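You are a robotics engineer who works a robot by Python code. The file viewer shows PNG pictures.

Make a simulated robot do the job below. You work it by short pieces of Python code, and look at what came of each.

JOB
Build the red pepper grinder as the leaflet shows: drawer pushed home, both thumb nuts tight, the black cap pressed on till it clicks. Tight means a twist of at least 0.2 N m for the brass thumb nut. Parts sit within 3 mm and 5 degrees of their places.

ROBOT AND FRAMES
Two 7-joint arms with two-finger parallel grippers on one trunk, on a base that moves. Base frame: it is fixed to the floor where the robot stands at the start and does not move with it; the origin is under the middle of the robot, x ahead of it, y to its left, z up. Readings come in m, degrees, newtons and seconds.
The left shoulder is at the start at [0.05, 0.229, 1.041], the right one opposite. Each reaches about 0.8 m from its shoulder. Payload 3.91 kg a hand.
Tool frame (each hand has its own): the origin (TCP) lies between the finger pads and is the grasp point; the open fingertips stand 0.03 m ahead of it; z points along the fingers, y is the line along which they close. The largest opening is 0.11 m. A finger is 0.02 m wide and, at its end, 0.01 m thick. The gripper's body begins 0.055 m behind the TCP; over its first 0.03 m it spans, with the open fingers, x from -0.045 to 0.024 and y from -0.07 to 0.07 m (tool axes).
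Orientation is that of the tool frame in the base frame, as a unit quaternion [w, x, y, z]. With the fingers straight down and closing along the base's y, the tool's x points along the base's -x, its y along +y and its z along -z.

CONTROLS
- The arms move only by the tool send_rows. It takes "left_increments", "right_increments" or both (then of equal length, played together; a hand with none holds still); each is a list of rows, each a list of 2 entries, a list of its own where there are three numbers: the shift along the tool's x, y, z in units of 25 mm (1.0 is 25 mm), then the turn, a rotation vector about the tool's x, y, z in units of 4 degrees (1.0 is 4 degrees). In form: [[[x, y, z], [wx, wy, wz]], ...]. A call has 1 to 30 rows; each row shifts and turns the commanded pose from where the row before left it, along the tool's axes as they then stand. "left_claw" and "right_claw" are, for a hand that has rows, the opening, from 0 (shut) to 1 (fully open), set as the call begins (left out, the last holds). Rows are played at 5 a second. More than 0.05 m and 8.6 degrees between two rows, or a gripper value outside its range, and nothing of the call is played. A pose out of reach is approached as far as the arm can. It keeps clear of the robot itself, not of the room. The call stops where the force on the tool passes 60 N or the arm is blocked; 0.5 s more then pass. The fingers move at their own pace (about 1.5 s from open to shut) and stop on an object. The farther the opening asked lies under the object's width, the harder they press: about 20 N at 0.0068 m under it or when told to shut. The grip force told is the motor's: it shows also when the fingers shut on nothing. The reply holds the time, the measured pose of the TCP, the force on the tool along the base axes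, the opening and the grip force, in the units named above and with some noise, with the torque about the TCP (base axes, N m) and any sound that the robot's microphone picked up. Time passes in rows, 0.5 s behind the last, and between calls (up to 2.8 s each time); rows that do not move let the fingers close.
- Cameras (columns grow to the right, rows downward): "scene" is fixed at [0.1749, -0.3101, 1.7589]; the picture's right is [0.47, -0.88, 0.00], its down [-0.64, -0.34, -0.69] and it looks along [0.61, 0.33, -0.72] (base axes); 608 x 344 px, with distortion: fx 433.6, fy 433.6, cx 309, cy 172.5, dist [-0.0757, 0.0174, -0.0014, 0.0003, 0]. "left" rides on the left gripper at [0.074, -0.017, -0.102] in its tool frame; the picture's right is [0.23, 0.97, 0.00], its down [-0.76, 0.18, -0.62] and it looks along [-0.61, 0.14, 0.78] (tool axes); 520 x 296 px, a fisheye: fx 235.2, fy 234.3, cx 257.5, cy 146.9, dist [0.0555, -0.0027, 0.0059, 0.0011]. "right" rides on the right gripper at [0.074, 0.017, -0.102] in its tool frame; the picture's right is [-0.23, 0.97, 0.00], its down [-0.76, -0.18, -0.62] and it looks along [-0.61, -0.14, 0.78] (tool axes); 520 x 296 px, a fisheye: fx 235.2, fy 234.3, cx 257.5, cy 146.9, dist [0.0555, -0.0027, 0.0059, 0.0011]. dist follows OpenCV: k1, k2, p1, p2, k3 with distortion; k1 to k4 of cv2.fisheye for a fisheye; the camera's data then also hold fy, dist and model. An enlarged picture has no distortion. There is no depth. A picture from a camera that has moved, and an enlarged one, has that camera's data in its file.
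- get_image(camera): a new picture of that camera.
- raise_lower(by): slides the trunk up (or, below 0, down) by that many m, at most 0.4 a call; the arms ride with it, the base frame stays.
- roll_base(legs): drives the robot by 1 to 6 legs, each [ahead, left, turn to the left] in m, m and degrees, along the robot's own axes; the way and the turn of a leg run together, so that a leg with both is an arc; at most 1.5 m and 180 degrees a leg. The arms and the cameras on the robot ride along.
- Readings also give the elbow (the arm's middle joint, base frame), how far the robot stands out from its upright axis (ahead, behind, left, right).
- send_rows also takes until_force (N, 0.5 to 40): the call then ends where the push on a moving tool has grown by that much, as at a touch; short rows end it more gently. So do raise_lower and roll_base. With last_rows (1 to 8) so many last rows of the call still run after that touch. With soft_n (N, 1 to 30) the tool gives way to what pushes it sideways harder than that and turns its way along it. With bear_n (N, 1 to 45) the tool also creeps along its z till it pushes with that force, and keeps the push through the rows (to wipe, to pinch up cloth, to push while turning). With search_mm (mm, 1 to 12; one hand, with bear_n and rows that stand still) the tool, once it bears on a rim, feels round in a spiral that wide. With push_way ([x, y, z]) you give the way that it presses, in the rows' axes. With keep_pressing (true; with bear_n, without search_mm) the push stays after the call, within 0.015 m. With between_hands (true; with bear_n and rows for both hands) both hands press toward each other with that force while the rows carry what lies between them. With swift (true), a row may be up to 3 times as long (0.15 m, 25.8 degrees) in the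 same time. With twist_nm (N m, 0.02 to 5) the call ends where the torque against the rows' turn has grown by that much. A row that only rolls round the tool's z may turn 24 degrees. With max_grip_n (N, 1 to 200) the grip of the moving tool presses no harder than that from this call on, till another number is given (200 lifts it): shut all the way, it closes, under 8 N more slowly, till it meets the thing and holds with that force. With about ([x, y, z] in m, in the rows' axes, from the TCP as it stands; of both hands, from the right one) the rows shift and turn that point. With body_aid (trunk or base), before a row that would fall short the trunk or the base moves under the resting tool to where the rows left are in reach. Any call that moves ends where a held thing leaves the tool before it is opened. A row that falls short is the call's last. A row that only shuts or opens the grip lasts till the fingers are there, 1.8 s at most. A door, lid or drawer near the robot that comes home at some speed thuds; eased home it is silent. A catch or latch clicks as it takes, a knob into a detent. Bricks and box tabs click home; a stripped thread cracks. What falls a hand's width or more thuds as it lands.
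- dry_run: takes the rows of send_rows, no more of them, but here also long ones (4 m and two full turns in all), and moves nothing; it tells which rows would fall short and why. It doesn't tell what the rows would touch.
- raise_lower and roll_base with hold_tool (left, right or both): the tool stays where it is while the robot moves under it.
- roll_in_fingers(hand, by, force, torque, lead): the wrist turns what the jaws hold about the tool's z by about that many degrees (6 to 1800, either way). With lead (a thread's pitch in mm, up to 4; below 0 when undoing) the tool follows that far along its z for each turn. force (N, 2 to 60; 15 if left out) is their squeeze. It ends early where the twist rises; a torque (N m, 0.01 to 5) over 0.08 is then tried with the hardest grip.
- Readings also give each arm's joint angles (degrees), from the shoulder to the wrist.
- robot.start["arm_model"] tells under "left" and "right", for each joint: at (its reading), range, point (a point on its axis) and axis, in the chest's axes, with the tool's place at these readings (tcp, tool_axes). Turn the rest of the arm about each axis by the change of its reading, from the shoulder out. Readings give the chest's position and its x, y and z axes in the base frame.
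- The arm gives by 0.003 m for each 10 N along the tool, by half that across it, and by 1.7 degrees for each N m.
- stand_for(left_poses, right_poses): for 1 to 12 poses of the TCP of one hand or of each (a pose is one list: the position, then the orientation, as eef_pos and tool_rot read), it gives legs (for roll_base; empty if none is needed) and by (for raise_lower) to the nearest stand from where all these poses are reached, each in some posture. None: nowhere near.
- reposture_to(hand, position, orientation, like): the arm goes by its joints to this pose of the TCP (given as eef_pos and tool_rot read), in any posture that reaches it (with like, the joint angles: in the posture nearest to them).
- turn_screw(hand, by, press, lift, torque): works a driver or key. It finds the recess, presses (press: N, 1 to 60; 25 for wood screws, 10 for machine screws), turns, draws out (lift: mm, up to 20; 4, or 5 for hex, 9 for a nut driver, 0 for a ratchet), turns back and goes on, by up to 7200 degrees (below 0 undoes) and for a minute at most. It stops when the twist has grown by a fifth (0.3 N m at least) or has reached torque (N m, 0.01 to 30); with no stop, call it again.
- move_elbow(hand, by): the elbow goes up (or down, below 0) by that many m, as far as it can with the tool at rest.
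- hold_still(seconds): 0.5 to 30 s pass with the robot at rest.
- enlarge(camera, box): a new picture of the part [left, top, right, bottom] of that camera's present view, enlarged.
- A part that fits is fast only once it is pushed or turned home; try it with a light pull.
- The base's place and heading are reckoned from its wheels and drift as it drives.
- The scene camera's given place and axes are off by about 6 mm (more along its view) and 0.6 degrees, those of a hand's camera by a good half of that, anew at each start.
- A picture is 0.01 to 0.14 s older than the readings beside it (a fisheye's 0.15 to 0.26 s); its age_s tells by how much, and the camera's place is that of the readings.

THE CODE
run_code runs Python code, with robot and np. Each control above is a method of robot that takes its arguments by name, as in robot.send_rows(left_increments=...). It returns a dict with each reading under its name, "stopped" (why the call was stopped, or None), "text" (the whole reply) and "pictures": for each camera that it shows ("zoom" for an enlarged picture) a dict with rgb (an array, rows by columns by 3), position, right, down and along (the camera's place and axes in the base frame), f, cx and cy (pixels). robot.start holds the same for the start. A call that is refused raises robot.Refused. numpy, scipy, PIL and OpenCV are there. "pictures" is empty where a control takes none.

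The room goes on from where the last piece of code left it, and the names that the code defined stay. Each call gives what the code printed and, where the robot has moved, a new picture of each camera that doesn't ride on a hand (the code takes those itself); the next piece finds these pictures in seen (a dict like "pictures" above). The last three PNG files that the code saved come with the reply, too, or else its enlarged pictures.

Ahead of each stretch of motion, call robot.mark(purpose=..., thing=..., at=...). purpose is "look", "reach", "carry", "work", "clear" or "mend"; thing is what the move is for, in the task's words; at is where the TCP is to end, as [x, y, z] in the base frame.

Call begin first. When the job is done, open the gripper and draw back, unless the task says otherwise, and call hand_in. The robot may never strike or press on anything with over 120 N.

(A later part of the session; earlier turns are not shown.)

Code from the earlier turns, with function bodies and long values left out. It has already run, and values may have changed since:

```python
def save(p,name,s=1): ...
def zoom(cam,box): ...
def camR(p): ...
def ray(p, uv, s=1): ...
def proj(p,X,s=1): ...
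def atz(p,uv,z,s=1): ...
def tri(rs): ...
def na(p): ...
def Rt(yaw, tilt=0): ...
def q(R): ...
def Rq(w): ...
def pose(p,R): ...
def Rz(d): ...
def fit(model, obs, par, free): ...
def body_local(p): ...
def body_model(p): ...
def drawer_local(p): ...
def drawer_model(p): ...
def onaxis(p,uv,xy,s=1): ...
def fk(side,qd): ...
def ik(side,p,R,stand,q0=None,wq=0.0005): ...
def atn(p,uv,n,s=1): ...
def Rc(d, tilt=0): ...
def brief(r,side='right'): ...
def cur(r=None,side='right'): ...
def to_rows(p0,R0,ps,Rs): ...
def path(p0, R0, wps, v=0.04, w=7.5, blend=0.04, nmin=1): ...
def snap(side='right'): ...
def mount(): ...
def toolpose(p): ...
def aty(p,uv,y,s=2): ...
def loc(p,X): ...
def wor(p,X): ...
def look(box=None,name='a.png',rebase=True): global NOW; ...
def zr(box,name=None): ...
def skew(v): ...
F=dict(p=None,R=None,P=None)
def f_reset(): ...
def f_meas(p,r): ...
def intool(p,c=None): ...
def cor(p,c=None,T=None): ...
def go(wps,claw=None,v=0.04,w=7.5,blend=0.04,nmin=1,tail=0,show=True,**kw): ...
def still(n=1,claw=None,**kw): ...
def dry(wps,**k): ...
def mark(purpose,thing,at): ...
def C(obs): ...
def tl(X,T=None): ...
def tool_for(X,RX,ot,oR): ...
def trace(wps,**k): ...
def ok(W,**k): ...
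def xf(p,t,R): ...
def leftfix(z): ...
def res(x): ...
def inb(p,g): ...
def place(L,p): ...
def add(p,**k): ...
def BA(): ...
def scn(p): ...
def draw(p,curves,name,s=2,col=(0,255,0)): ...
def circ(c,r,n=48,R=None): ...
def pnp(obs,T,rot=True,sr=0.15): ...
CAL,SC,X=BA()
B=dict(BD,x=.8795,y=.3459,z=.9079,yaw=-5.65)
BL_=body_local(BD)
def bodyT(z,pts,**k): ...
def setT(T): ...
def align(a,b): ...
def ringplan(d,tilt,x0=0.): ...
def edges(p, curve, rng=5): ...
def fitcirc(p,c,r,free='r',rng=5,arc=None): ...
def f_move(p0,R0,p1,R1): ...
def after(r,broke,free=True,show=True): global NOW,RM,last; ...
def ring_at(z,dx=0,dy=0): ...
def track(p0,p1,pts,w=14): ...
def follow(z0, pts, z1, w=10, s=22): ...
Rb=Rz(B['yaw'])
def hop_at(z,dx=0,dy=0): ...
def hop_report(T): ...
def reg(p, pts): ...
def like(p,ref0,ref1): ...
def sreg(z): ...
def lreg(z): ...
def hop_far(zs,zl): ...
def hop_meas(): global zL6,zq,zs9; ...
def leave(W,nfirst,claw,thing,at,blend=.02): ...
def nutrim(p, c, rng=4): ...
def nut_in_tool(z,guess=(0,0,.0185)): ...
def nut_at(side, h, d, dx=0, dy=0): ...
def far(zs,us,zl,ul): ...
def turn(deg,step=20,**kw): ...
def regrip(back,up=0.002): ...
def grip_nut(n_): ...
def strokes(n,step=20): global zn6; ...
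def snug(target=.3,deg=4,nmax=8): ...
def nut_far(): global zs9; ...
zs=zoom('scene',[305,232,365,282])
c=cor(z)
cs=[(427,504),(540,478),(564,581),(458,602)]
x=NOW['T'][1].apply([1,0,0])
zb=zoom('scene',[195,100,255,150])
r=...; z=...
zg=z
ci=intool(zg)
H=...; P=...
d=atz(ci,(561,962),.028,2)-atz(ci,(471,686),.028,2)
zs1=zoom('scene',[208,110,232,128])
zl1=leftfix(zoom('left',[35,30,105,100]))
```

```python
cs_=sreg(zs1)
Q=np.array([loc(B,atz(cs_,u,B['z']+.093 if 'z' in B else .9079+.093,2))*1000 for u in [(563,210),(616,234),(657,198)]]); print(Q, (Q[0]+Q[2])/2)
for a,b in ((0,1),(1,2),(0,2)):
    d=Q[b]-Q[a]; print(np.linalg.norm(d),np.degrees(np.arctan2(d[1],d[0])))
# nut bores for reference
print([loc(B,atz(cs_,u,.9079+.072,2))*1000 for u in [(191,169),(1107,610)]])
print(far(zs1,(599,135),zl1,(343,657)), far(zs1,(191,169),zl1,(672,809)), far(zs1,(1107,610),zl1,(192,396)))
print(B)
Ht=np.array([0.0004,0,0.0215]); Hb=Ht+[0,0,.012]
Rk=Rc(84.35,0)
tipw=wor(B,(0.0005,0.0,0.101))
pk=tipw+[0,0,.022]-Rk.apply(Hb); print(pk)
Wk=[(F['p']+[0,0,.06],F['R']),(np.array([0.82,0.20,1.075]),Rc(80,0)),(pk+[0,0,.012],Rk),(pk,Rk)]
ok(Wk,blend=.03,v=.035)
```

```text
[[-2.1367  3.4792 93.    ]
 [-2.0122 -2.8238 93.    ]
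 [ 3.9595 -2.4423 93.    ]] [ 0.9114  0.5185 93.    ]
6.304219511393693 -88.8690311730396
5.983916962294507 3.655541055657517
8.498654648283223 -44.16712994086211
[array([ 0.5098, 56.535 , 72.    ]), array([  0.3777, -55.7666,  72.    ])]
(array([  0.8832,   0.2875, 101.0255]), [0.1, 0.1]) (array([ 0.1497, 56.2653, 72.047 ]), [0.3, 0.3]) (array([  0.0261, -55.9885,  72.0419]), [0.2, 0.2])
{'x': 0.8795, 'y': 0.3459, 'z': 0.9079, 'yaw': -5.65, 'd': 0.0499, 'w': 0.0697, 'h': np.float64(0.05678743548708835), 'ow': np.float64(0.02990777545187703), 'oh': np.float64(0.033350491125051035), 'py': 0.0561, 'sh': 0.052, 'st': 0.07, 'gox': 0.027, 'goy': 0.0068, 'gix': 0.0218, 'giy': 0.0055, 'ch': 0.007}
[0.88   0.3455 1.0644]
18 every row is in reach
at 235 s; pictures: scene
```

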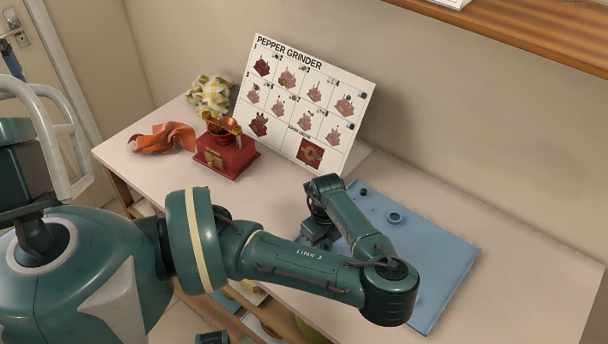

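```python
Rk=Rc(85.0,0)
tipw=wor(B,(0.0007,0.0002,0.101))
pk=tipw+[0,0,.02]-Rk.apply(Hb)
pk_end=wor(B,(0.0006,0.0002,0.080))-Rk.apply(Hb)
mark('carry','crank',pk_end)
Wk=[(F['p']+[0,0,.06],F['R']),(np.array([0.82,0.20,1.072]),Rc(80,0)),(pk+[0,0,.014],Rk),(pk,Rk)]
r=go(Wk,blend=.03,v=.035,tail=2)
z=zr([140,20,380,200],'a.png'); z2=zr([215,75,295,135],'b.png')
```

```text
t 239.3 stop None pos [0.8813, 0.3469, 1.0628] F [-0.3, 0.2, -1.8] T [0.04, 0.0, 0.0] open 0.0171 grip 20.4 q [98.1, 43.2, -81.8, 72.3, -88.6, 105.1, -10.6] elb [0.7835, 0.0734, 1.1742]
    {'left_mean force': [-0.17, 0.05, -0.19], 'right_mean force': [0.04, -0.25, -0.99], "right joints allow a turn about the tool's z of": [180.0, -160.0]}
    est [0.8803 0.3457 1.0624] innov [ 1.11  1.63  0.66 -0.15 -0.11 -0.23]
at 239 s; pictures: scene, a.png, b.png
```

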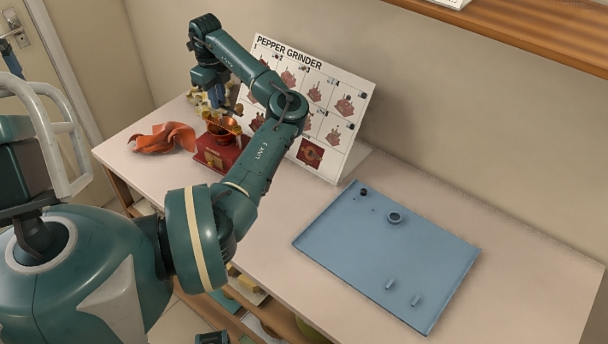

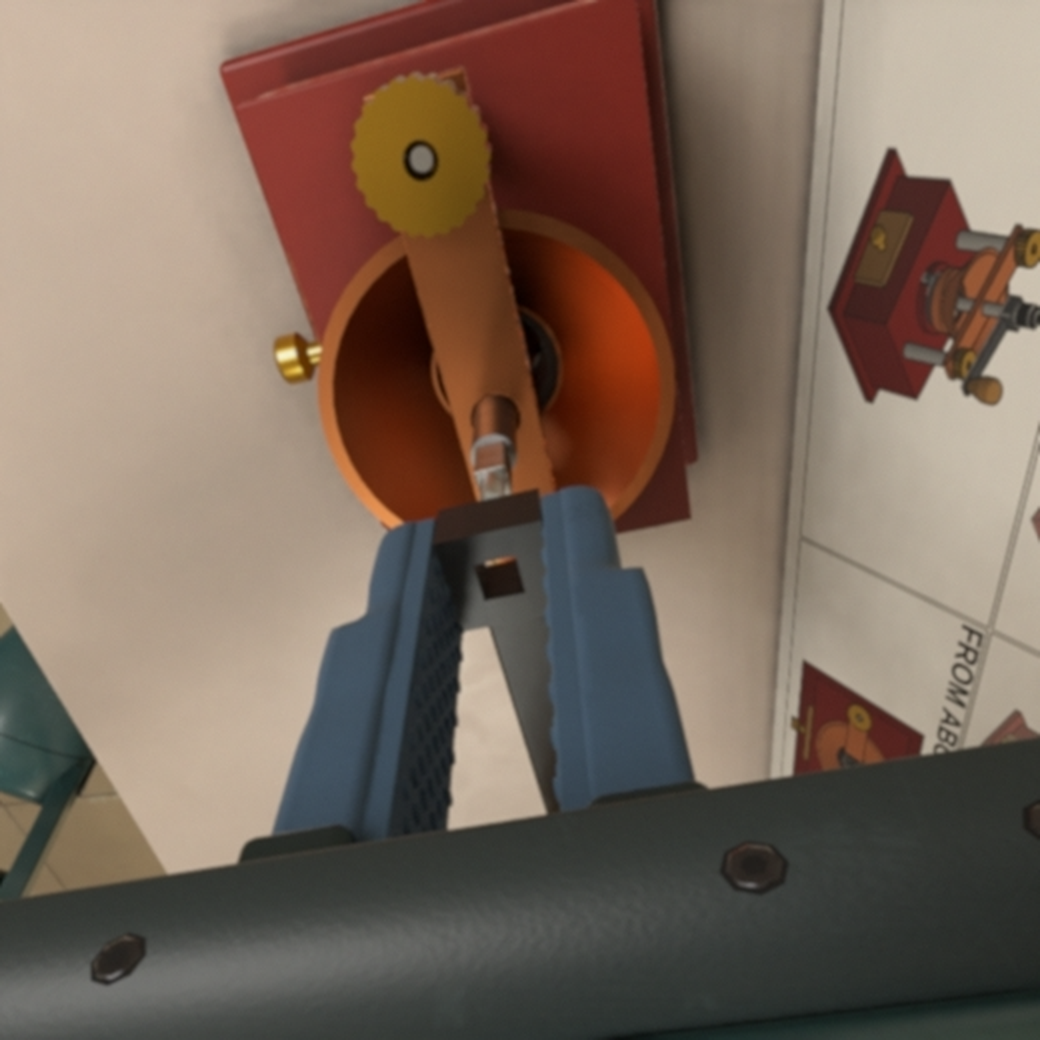

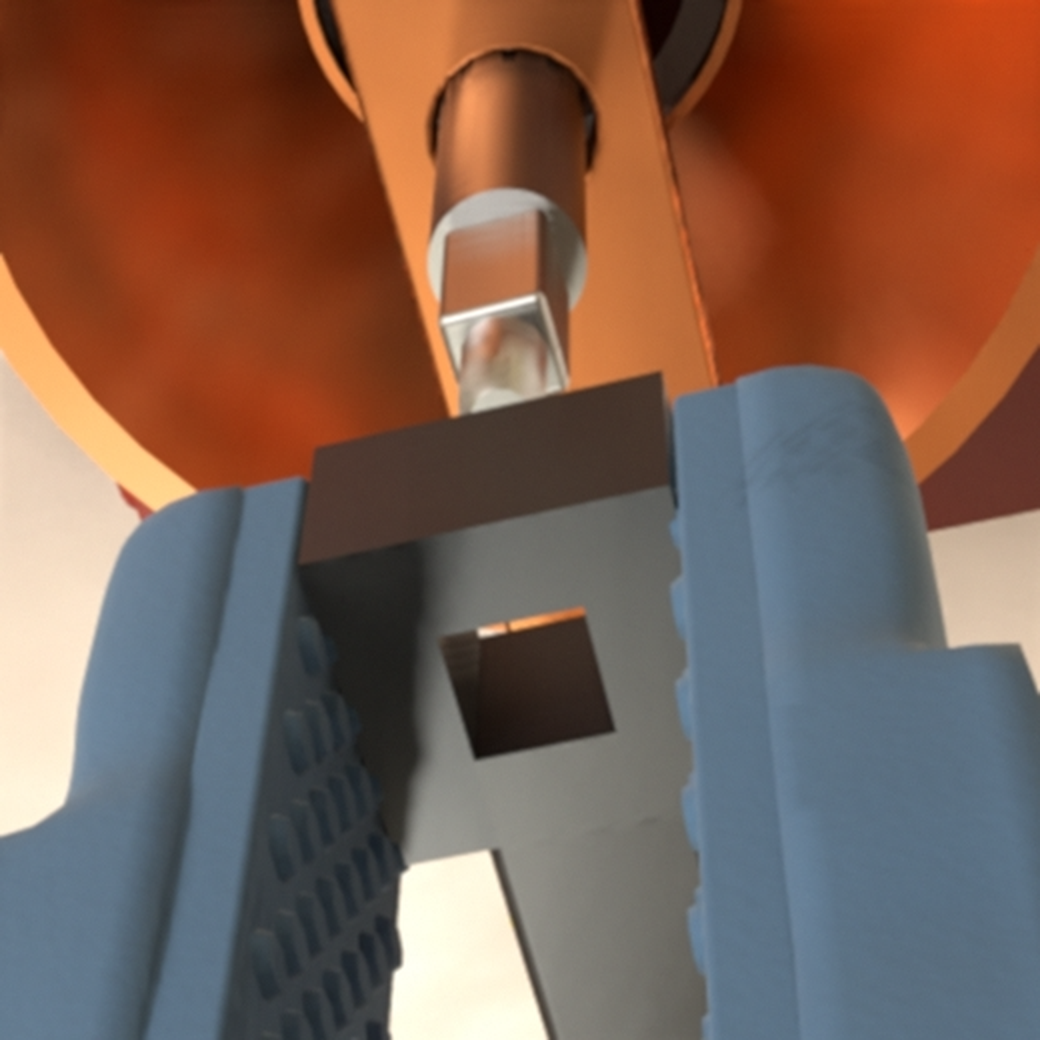

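```python
zk,zk2=z,z2
ci=intool(z2)
H=np.array([atz(ci,u,.0215,2) for u in [(440,637),(585,607),(615,731),(475,759)]]); print('hole',H.mean(0)*1000)
for u,ut in (((315,446),(300,565)),((661,371),(672,485))):
    p=atz(ci,ut,.0215,2); print(p*1000, atz(ci,u,.0335,2)*1000)
T=pnp([(z,wor(B,BL_['FL']),np.array((238,106))),(z,wor(B,BL_['BR']),np.array((690,517))),(z,wor(B,BL_['NL']),np.array((421,161))),(z2,wor(B,(0.0005,0.0002,.080)),np.array((507,258)))],z['main']['T'])
print(T[0], 'hub bottom',loc(B,T[0]+T[1].apply(Hb))*1000, 'lean',np.degrees(T[1].apply([0,0,1])[:2]))
c=cor(z2,None,T)
Q=np.array([loc(B,atz(c,u,B['z']+.093,2))*1000 for u in [(440,319),(543,293),(569,387)]]); print(Q,(Q[0]+Q[2])/2)
d=Q[1]-Q[0]; print('sq',np.degrees(np.arctan2(d[1],d[0])))
d=loc(B,atz(c,(661,371),1.029,2))-loc(B,atz(c,(315,446),1.029,2)); print('hub',np.degrees(np.arctan2(d[1],d[0])))
zs2=zoom('scene',[200,98,250,134]); save(zs2,'a.png',2)
zl2=leftfix(zoom('left',[30,40,90,100])); save(zl2,'b.png',2)
```

```text
hole [ 0.4646 -0.0074 21.5   ]
[ 9.4493 -9.1097 21.5   ] [ 9.6132 -9.1416 33.5   ]
[ 9.5242  9.1222 21.5   ] [ 9.6065  8.918  33.5   ]
pnp [ 0.9  -0.69  0.18 -0.11  0.09  0.02] rms 0.54
[0.8822 0.3466 1.0632] hub bottom [  2.6421   1.1819 121.8391] lean [ 0.027  -0.2562]
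[[-2.8127  2.8739 93.    ]
 [ 3.5874  3.1115 93.    ]
 [ 3.7589 -3.1733 93.    ]] [ 0.4731 -0.1497 93.    ]
sq 2.125961676524178
hub 0.38876646225525147
at 239 s; pictures: a.png, b.png
```

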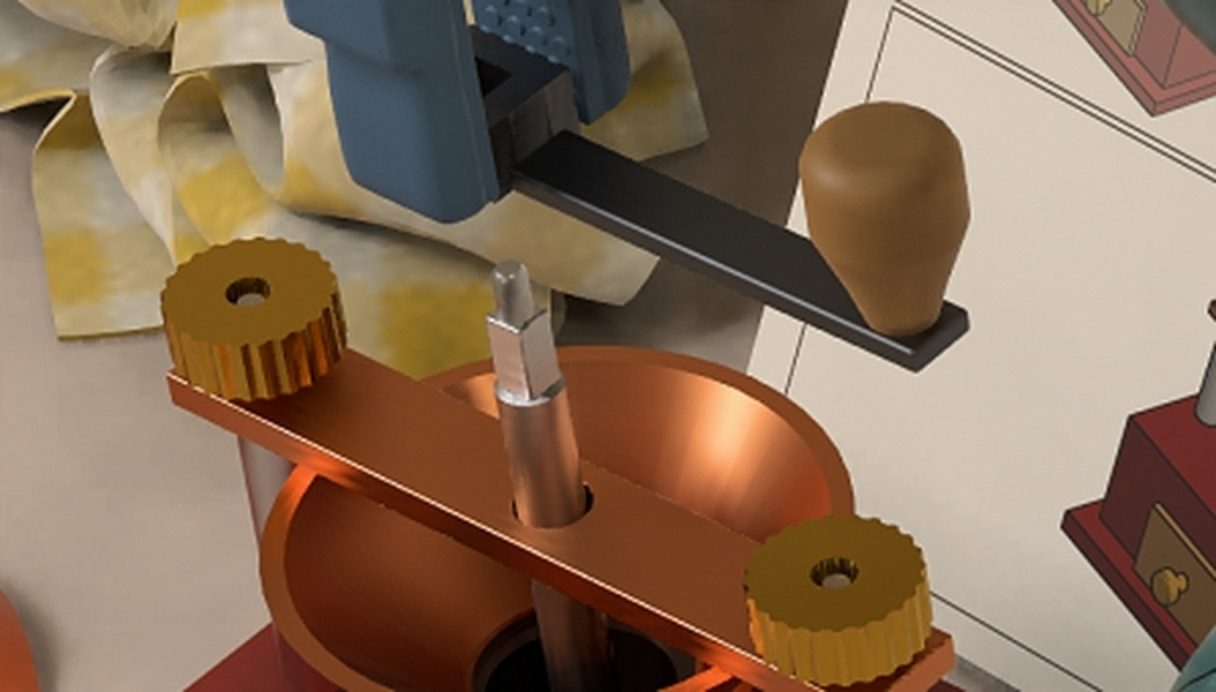

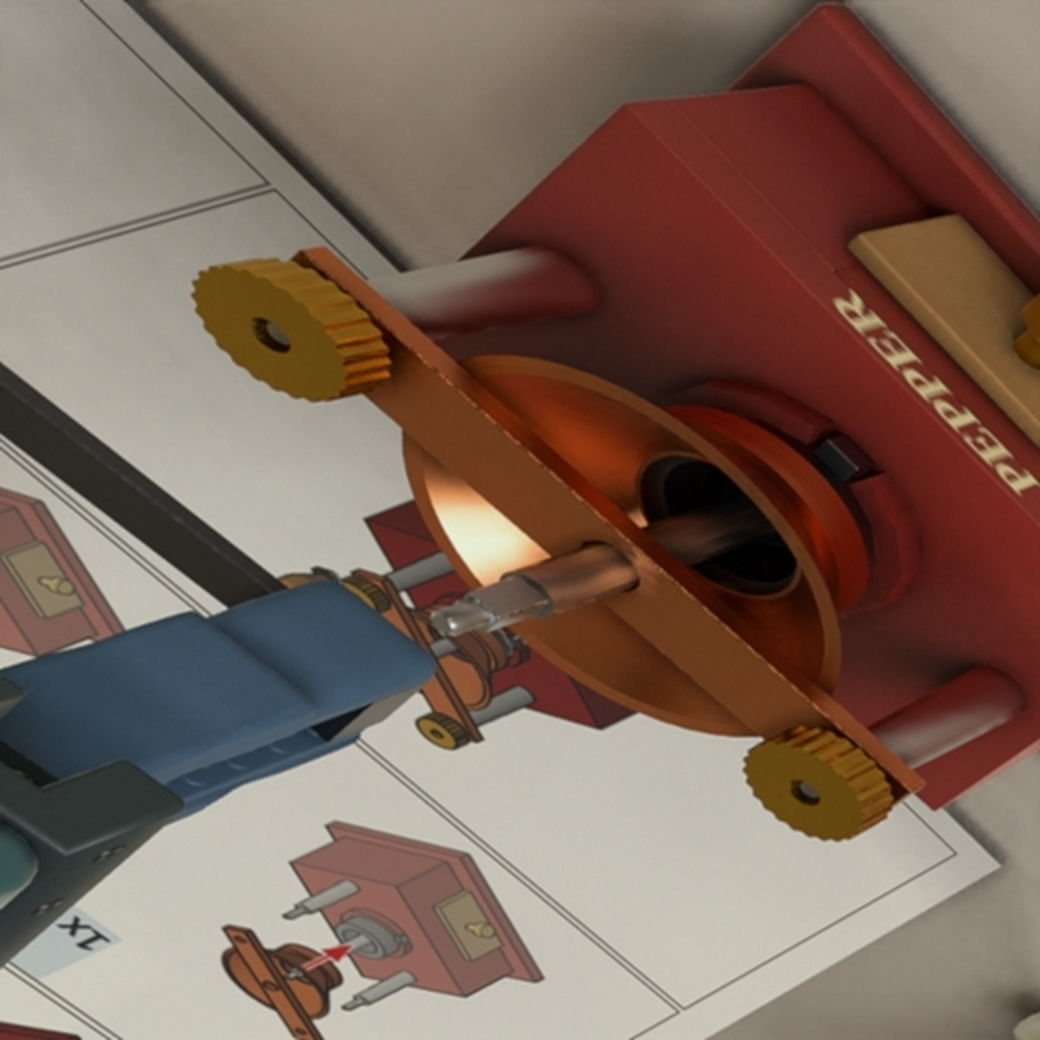

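```python
Hb=np.array([0.0005,0,0.0335]); Ht=np.array([0.0005,0,0.0215])
Rk=Rc(86.0,0)
pk=wor(B,(0.0003,-0.0001,0.1035))-Rk.apply(Hb); print(pk,F['p'])
r=go([(pk,Rk)],v=.005,tail=1)
z=zr([140,20,380,200],'a.png'); z2=zr([215,75,295,135],'b.png')
zs2=zoom('scene',[200,98,250,134]); save(zs2,'c.png',2)
```

```text
[0.8798 0.3453 1.0449] [0.8803 0.3457 1.0624]
t 240.9 stop None pos [0.8817, 0.3459, 1.044] F [-0.1, -0.5, 0.0] T [0.02, 0.0, 0.0] open 0.0171 grip 19.8 q [96.2, 44.3, -82.1, 73.9, -89.2, 103.0, -11.3] elb [0.7843, 0.067, 1.1695]
    {"right joints allow a turn about the tool's z of": [180.0, -160.0]}
    est [0.8803 0.3452 1.0446] innov [ 2.3  -0.18 -1.19 -0.09 -0.06 -0.11]
at 241 s; pictures: scene, a.png, b.png, c.png
```

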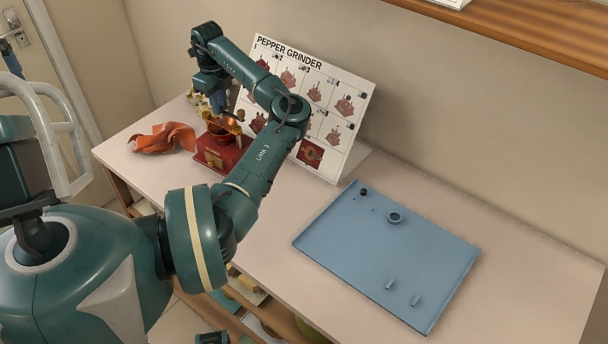

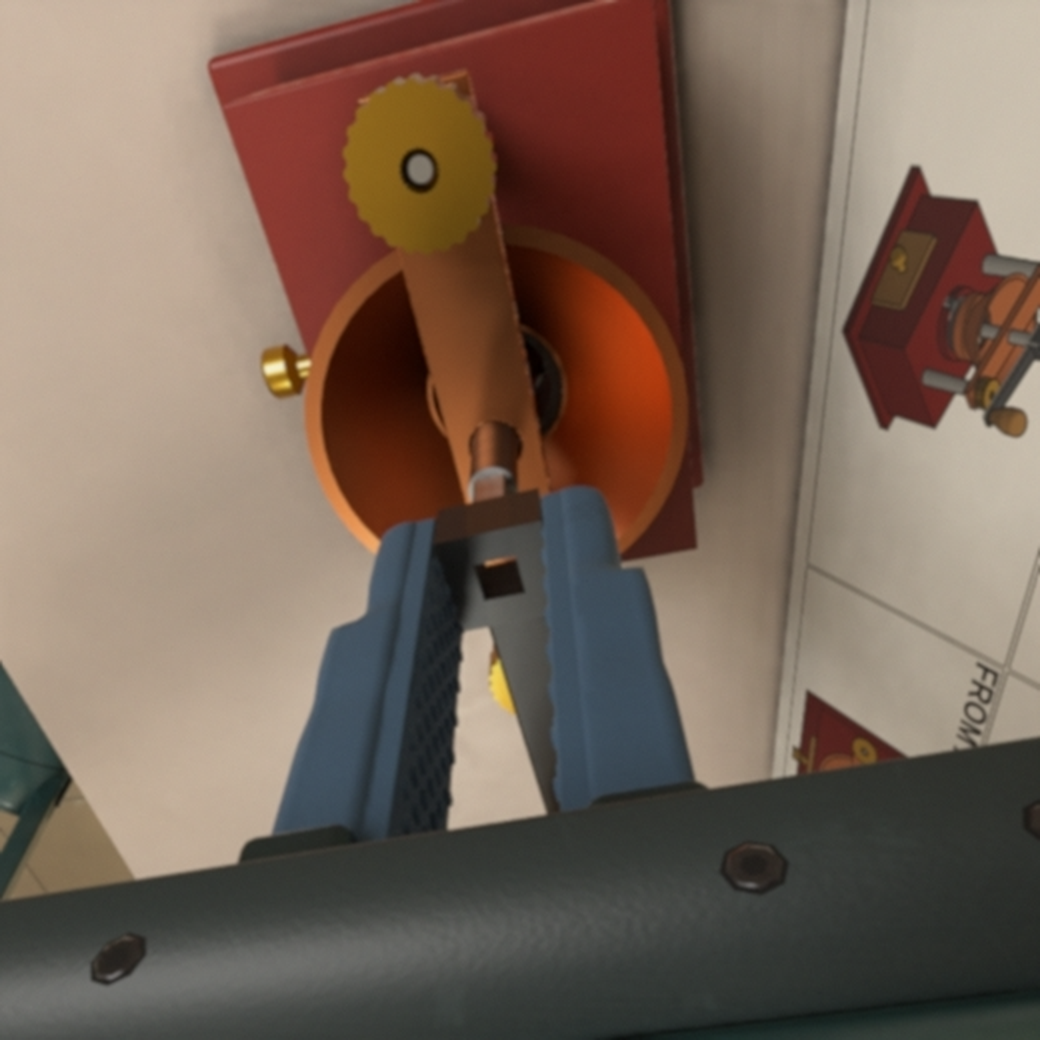

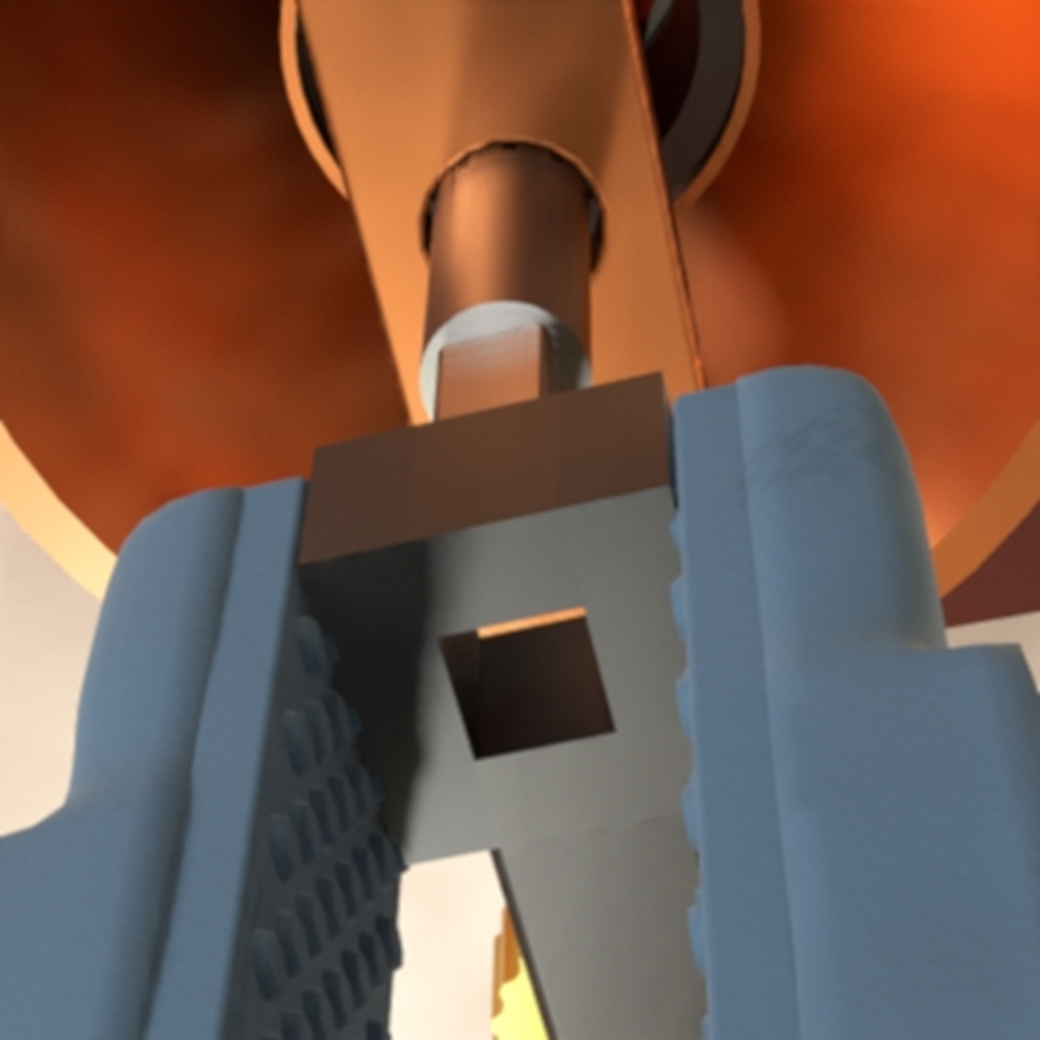

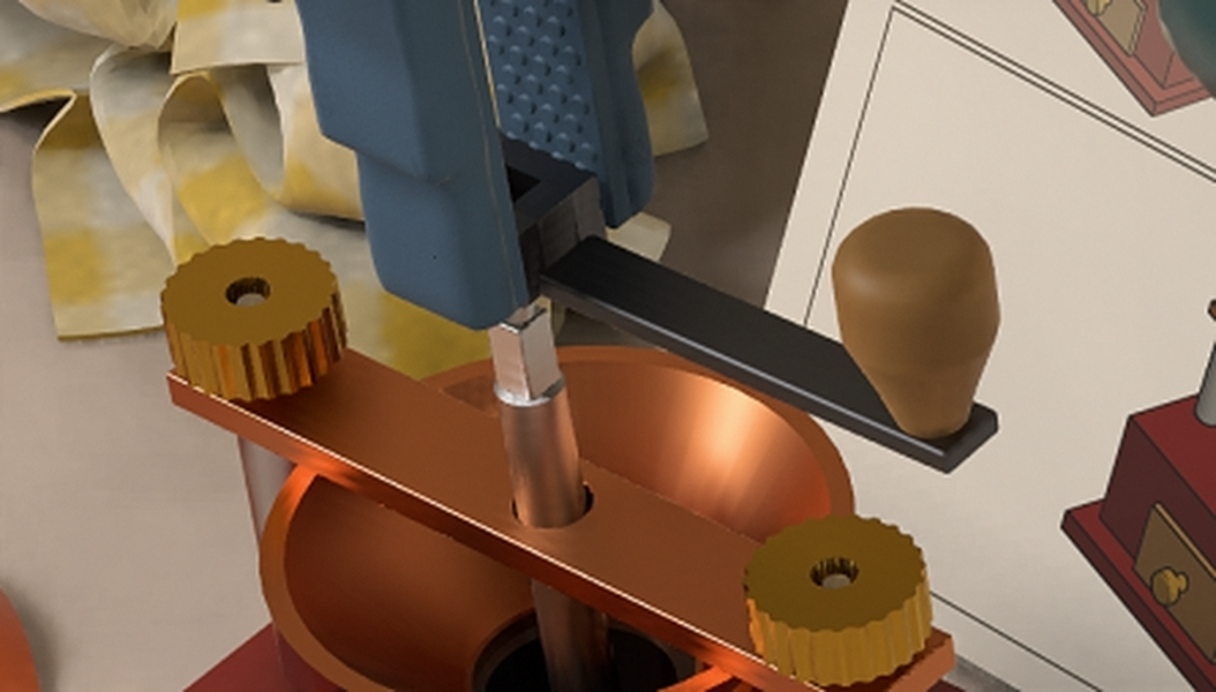

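```python
T1=T
# reference points of the shaft from the first look
c1=cor(zk2,None,T1)
SQ=[atz(c1,u,B['z']+.080,2) for u in [(447,235),(542,210)]]; print([loc(B,s)*1000 for s in SQ])
T=pnp([(z,wor(B,BL_['FL']),np.array((222,106))),(z,wor(B,BL_['BR']),np.array((696,547))),(z,wor(B,BL_['NL']),np.array((419.5,170))),(z2,SQ[0],np.array((441,351))),(z2,SQ[1],np.array((544,325)))],z['main']['T'])
print(T[0], 'hub bottom',loc(B,T[0]+T[1].apply(Hb))*1000, 'lean',np.degrees(T[1].apply([0,0,1])[:2]))
# scene check: hub's top corner (body +x,-y) and hole corner
cs_=sreg(zs2)
for off,u in (((-.009,.009,0),(597,177)),((-.00355,.00355,0),(541,179))):
    Xw=T[0]+T[1].apply(Ht+off); print(proj(cs_,Xw,2),u,(loc(B,atz(cs_,u,Xw[2],2))-loc(B,Xw))*1000)
```

```text
[array([-2.8582,  2.5451, 80.    ]), array([ 3.3968,  2.8133, 80.    ])]
pnp [ 1.38  0.49  0.27 -0.05 -0.1  -0.09] rms 0.48
[0.8817 0.3457 1.0449] hub bottom [  2.2823   0.494  103.4567] lean [ 0.097  -0.0667]
[[589.0541 171.0709]] (597, 177) [-0.3923 -1.732   0.    ]
[[534.0875 178.4627]] (541, 179) [ 0.4468 -0.7962  0.    ]
at 241 s; pictures: none, as the robot has not moved
```

```python
from PIL import Image, ImageDraw
def overlay(p,cam,segs,name):
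    im=Image.fromarray(p['rgb']).resize((p['rgb'].shape[1]*2,p['rgb'].shape[0]*2),Image.LANCZOS)
    im=Image.fromarray((255*(np.asarray(im)/255.)**0.6).astype(np.uint8)); d=ImageDraw.Draw(im)
    for Xs,col in segs:
        for u in proj(cam,np.array(Xs),2): d.ellipse([u[0]-2,u[1]-2,u[0]+2,u[1]+2],fill=col)
    im.save(name)
def hubpts(T):
    o=[]
    for zz in (0,.012):
        for a in (-1,1):
            for b in (-1,1): o.append(T[0]+T[1].apply(Ht+[a*.009,b*.009,zz]))
    for a in (-1,1):
        for b in (-1,1): o.append(T[0]+T[1].apply(Ht+[a*.00355,b*.00355,0]))
    return o
sqp=[wor(B,np.array([.00047,-.00015,zz])+Rz(2).apply([a*.00317,b*.00317,0])) for zz in (.08,.093) for a in (-1,1) for b in (-1,1)]
zs3=zoom('scene',[210,103,234,121]); overlay(zs3,sreg(zs3),[(hubpts(T),'red'),(sqp,'lime')],'a.png')
zl3=leftfix(zoom('left',[42,62,72,92])); overlay(zl3,lreg(zl3),[(hubpts(T),'red'),(sqp,'lime')],'b.png')
```

```text
at 241 s; pictures: a.png, b.png
```

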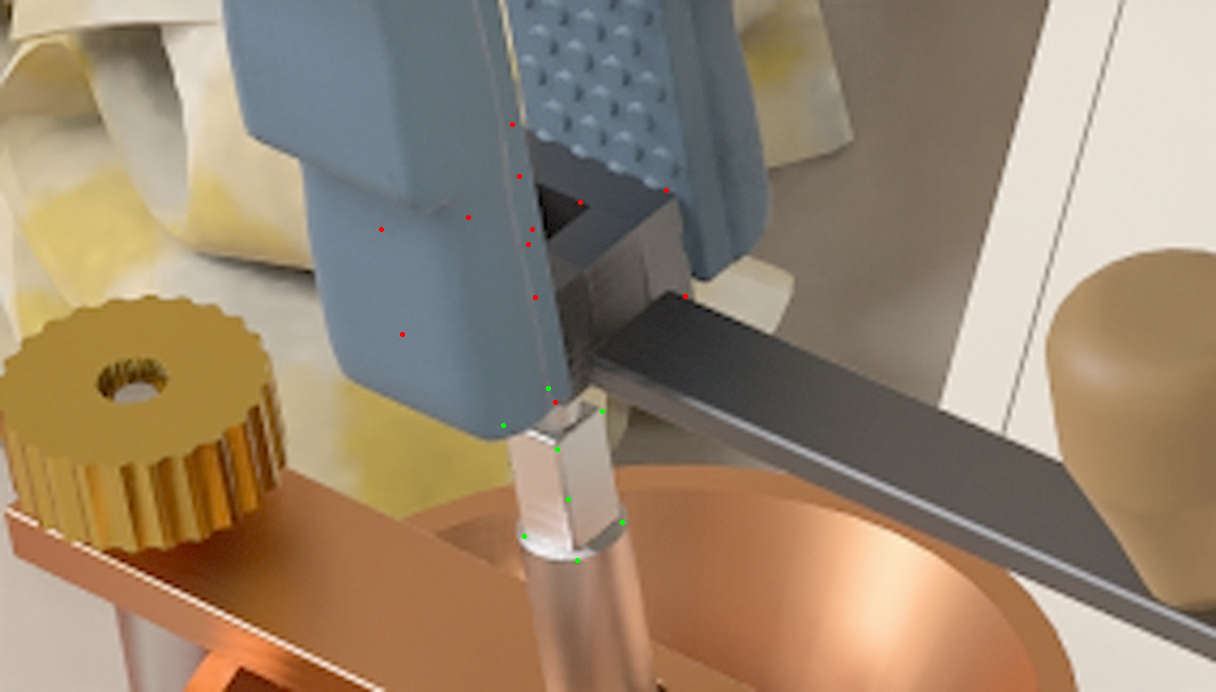

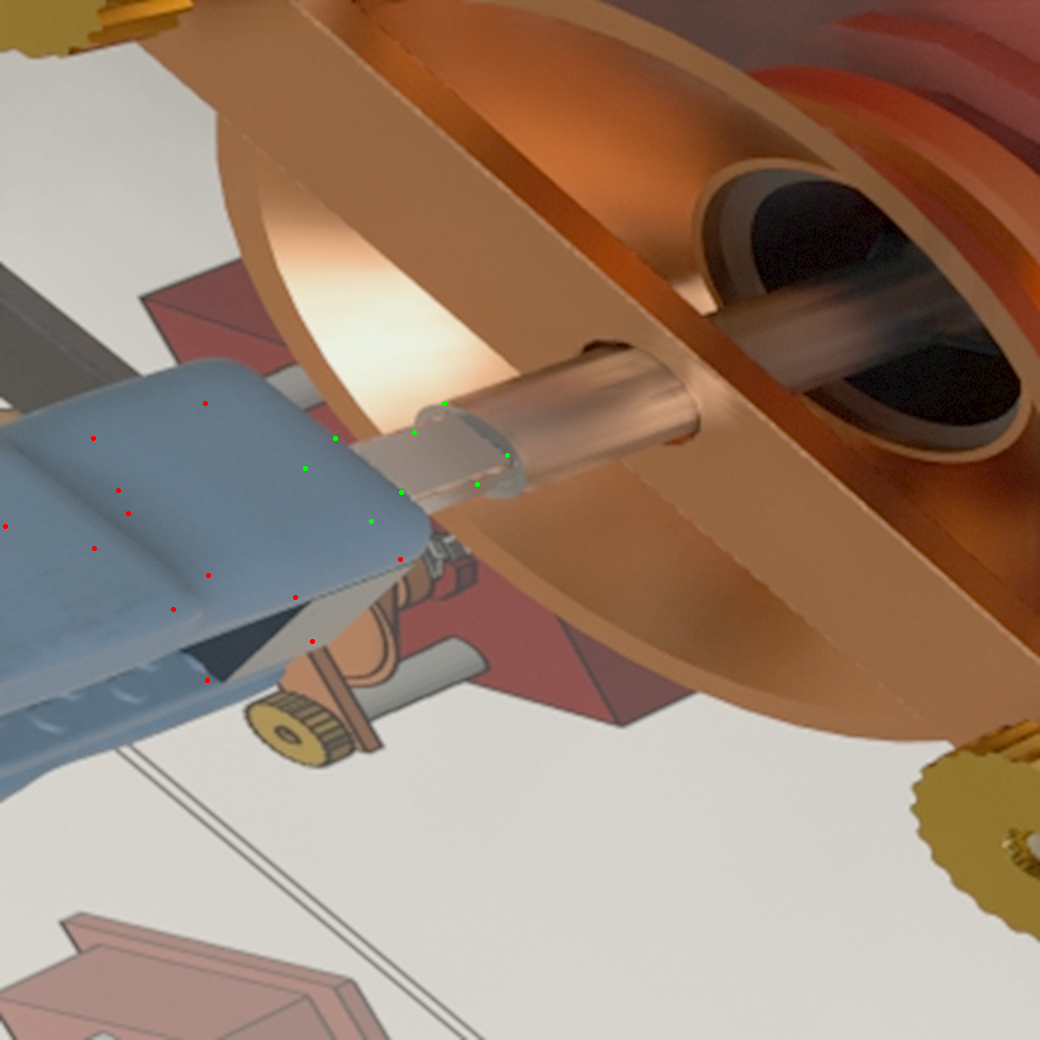

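```python
p0=F['p'].copy(); dl=Rb.apply([-.0014,-.0003,0])
r=go([(p0+dl+[0,0,-.0003],F['R']),(p0+dl+[0,0,-.006],F['R'])],v=.0015,blend=.0005,tail=1,until_force=3.5)
z=zr([140,20,380,200],'a.png'); z2=zr([215,75,295,135],'b.png')
```

```text
t 242.7 stop None pos [0.8787, 0.3466, 1.038] F [0.3, -0.2, 0.1] T [0.0, 0.02, -0.03] open 0.0171 grip 20.5 q [95.6, 44.6, -82.1, 75.0, -89.3, 102.4, -10.7] elb [0.7842, 0.0664, 1.1635]
    {"right joints allow a turn about the tool's z of": [180.0, -160.0]}
    est [0.879  0.3452 1.0385] innov [ 0.51  1.01 -0.35  0.   -0.16 -0.08]
at 243 s; pictures: scene, a.png, b.png
```

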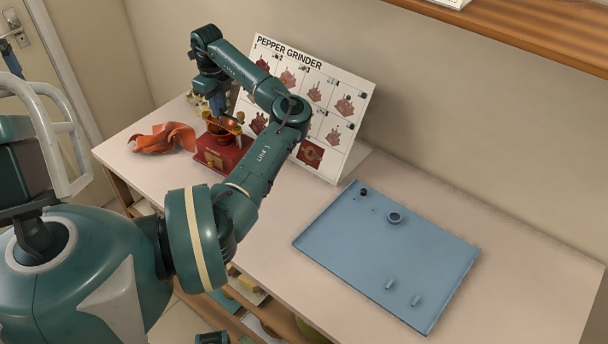

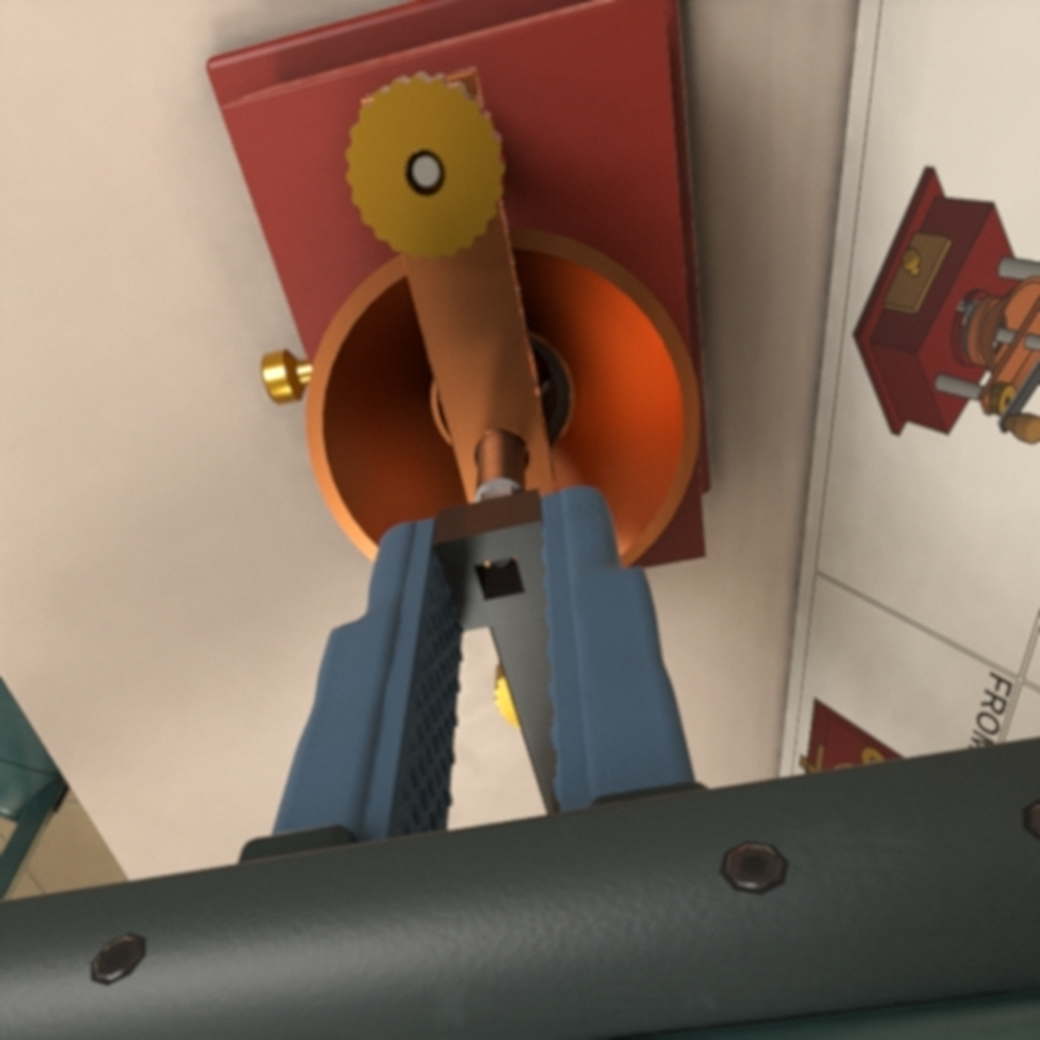

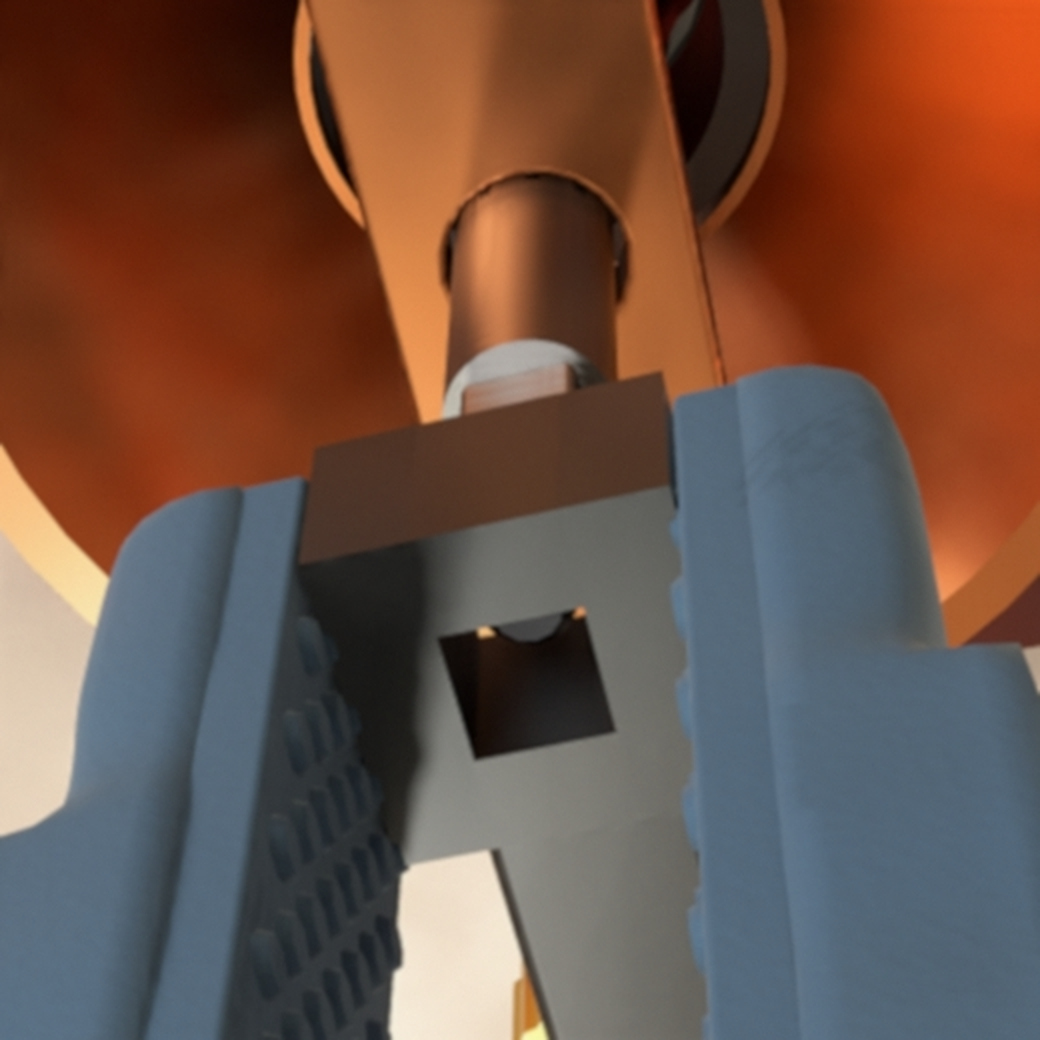

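```python
T=pnp([(z,wor(B,BL_['FL']),np.array((221,106))),(z,wor(B,BL_['BR']),np.array((705,555))),(z,wor(B,BL_['NL']),np.array((425,173))),(z2,SQ[0],np.array((463,390))),(z2,SQ[1],np.array((570,363)))],z['main']['T'])
print(T[0], 'hub bottom',loc(B,T[0]+T[1].apply(Hb))*1000, 'lean',np.degrees(T[1].apply([0,0,1])[:2]))
ci=intool(z2)
for zz in (.0275,.0285,.0295): print(atz(ci,(532,643),zz,2)*1000, atz(ci,(528,600),zz,2)*1000)
zs3=zoom('scene',[210,103,234,121]); overlay(zs3,sreg(zs3),[(hubpts(T),'red'),(sqp,'lime')],'a.png')
```

```text
pnp [ 1.19  0.48  0.33 -0.07 -0.06 -0.14] rms 0.55
[0.8802 0.3457 1.0388] hub bottom [ 0.7614  0.3435 97.4419] lean [ 0.0715 -0.09  ]
[-0.7354 -0.1758 27.5   ] [ 1.7481  0.2168 27.5   ]
[-1.3106 -0.3242 28.5   ] [ 1.1918  0.0714 28.5   ]
[-1.8858 -0.4726 29.5   ] [ 0.6355 -0.074  29.5   ]
at 243 s; pictures: a.png
```

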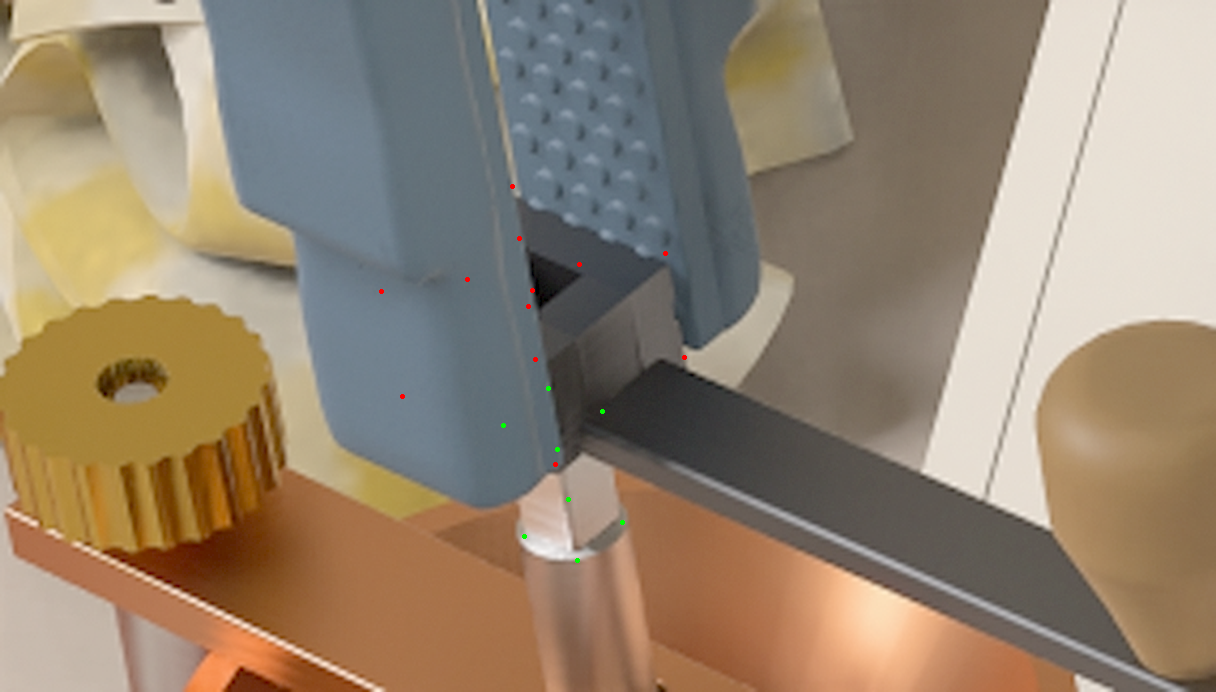

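```python
p0=F['p'].copy()
r=go([(p0+[0,-.0001,-.020],F['R'])],v=.0015,until_force=3.5)
z=zr([140,20,380,200]); z2=zr([215,75,295,135],'b.png')
zs3=zoom('scene',[200,105,250,141]); overlay(zs3,sreg(zs3),[(sqp,'lime')],'a.png')
```

```text
t 246.4 stop stopped in row 16 (right hand): the force on the tool changed by as much as was asked; the commanded pose now lies on the row's line, as far along as the tool got pos [0.8801, 0.3455, 1.0239] F [-0.2, 0.5, 0.3] T [0.02, -0.02, 0.01] open 0.0171 grip 19.9 q [93.9, 45.1, -82.5, 75.7, -89.9, 100.7, -10.6] elb [0.7866, 0.0656, 1.1581]
    {"right joints allow a turn about the tool's z of": [180.0, -160.0], 'stopped in row 16 (right hand)': "the force on the tool changed by as much as was asked; the commanded pose now lies on the row's line, as far along as the tool got"}
    est [0.8794 0.3448 1.023 ] innov [0. 0. 0. 0. 0. 0.]
at 246 s; pictures: scene, b.png, a.png
```

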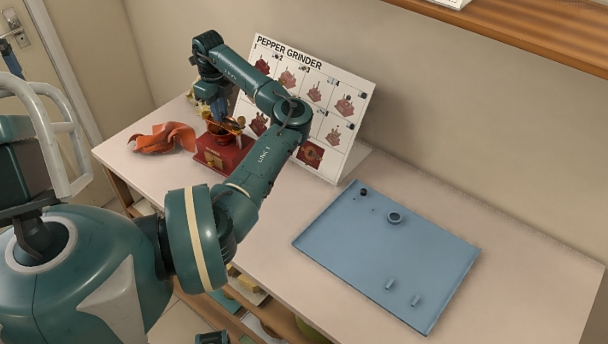

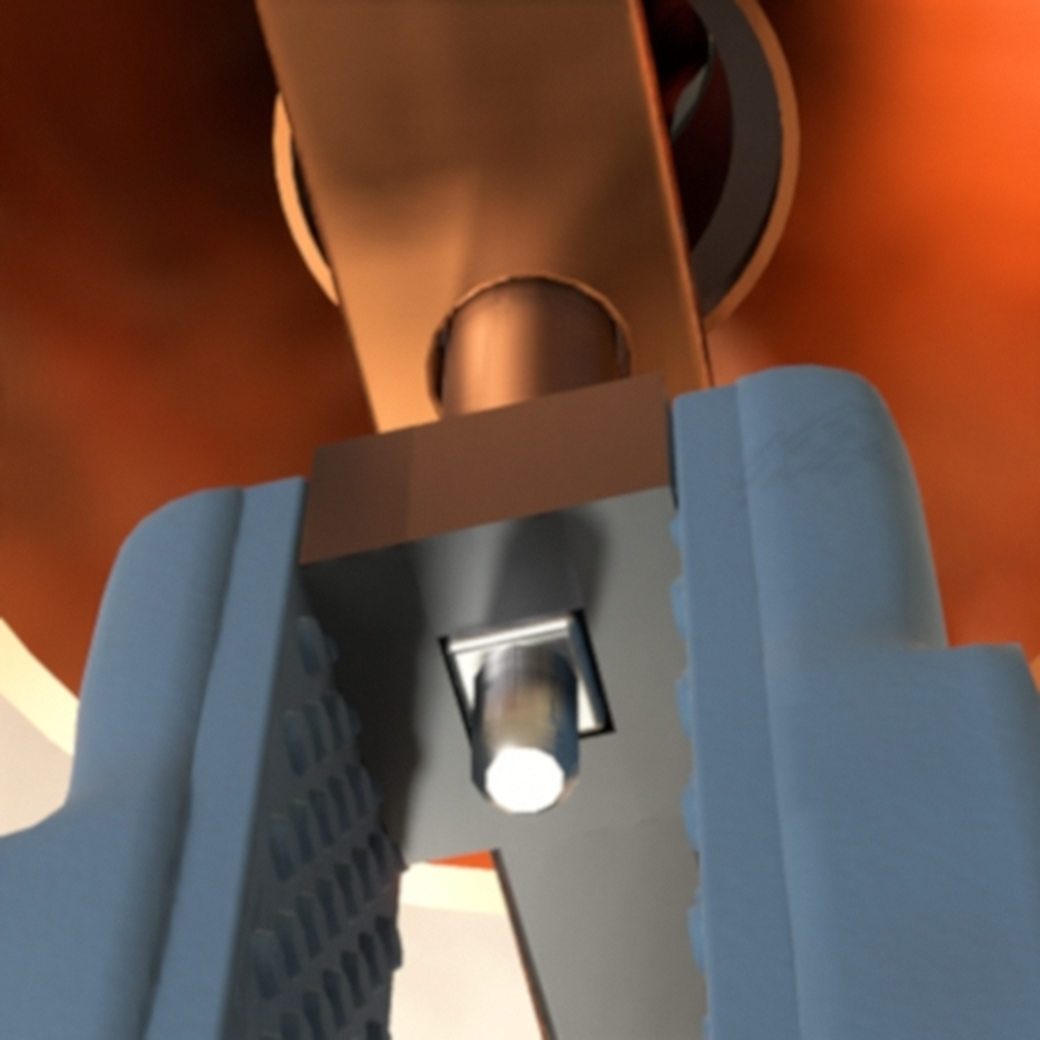

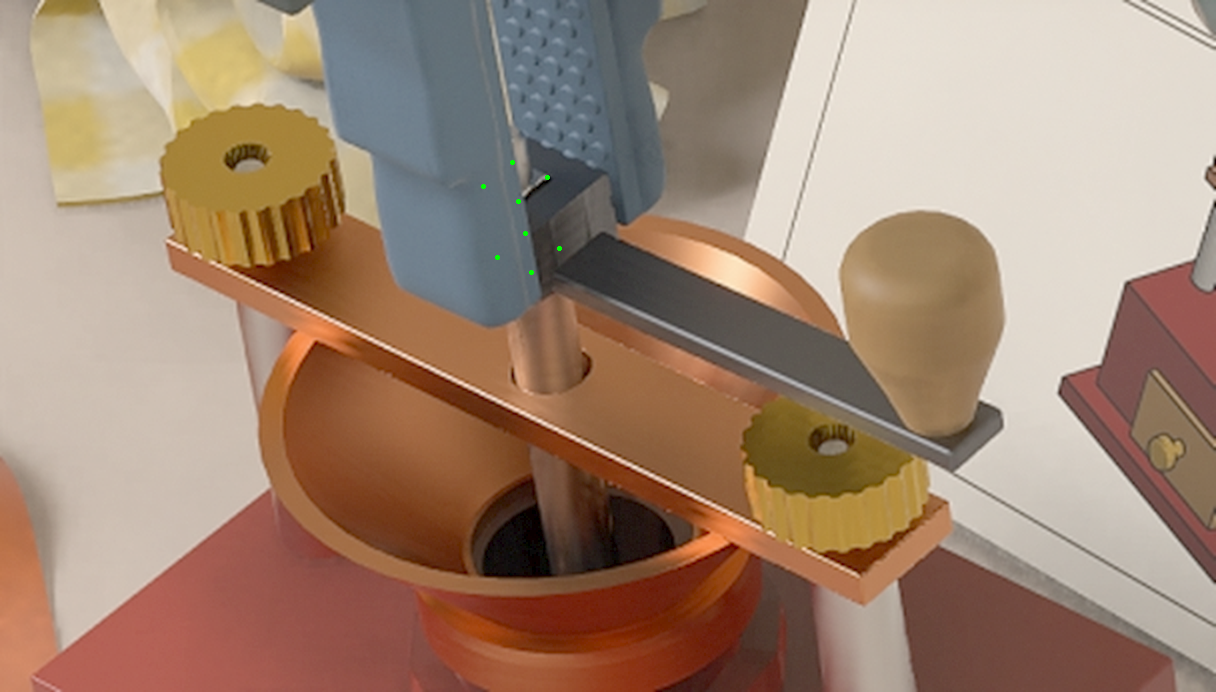

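```python
zcap=zoom('scene',[345,180,385,206]); save(zcap,'a.png',2)
print(proj(scn(zcap),X['cap'],2))
zlf=zoom('scene',[312,120,352,160]); save(zlf,'b.png',2)
zlf=zoom('scene',[292,135,330,170]); save(zlf,'c.png',2)
```

```text
[[571.9149 256.1285]]
at 246 s; pictures: a.png, b.png, c.png
```

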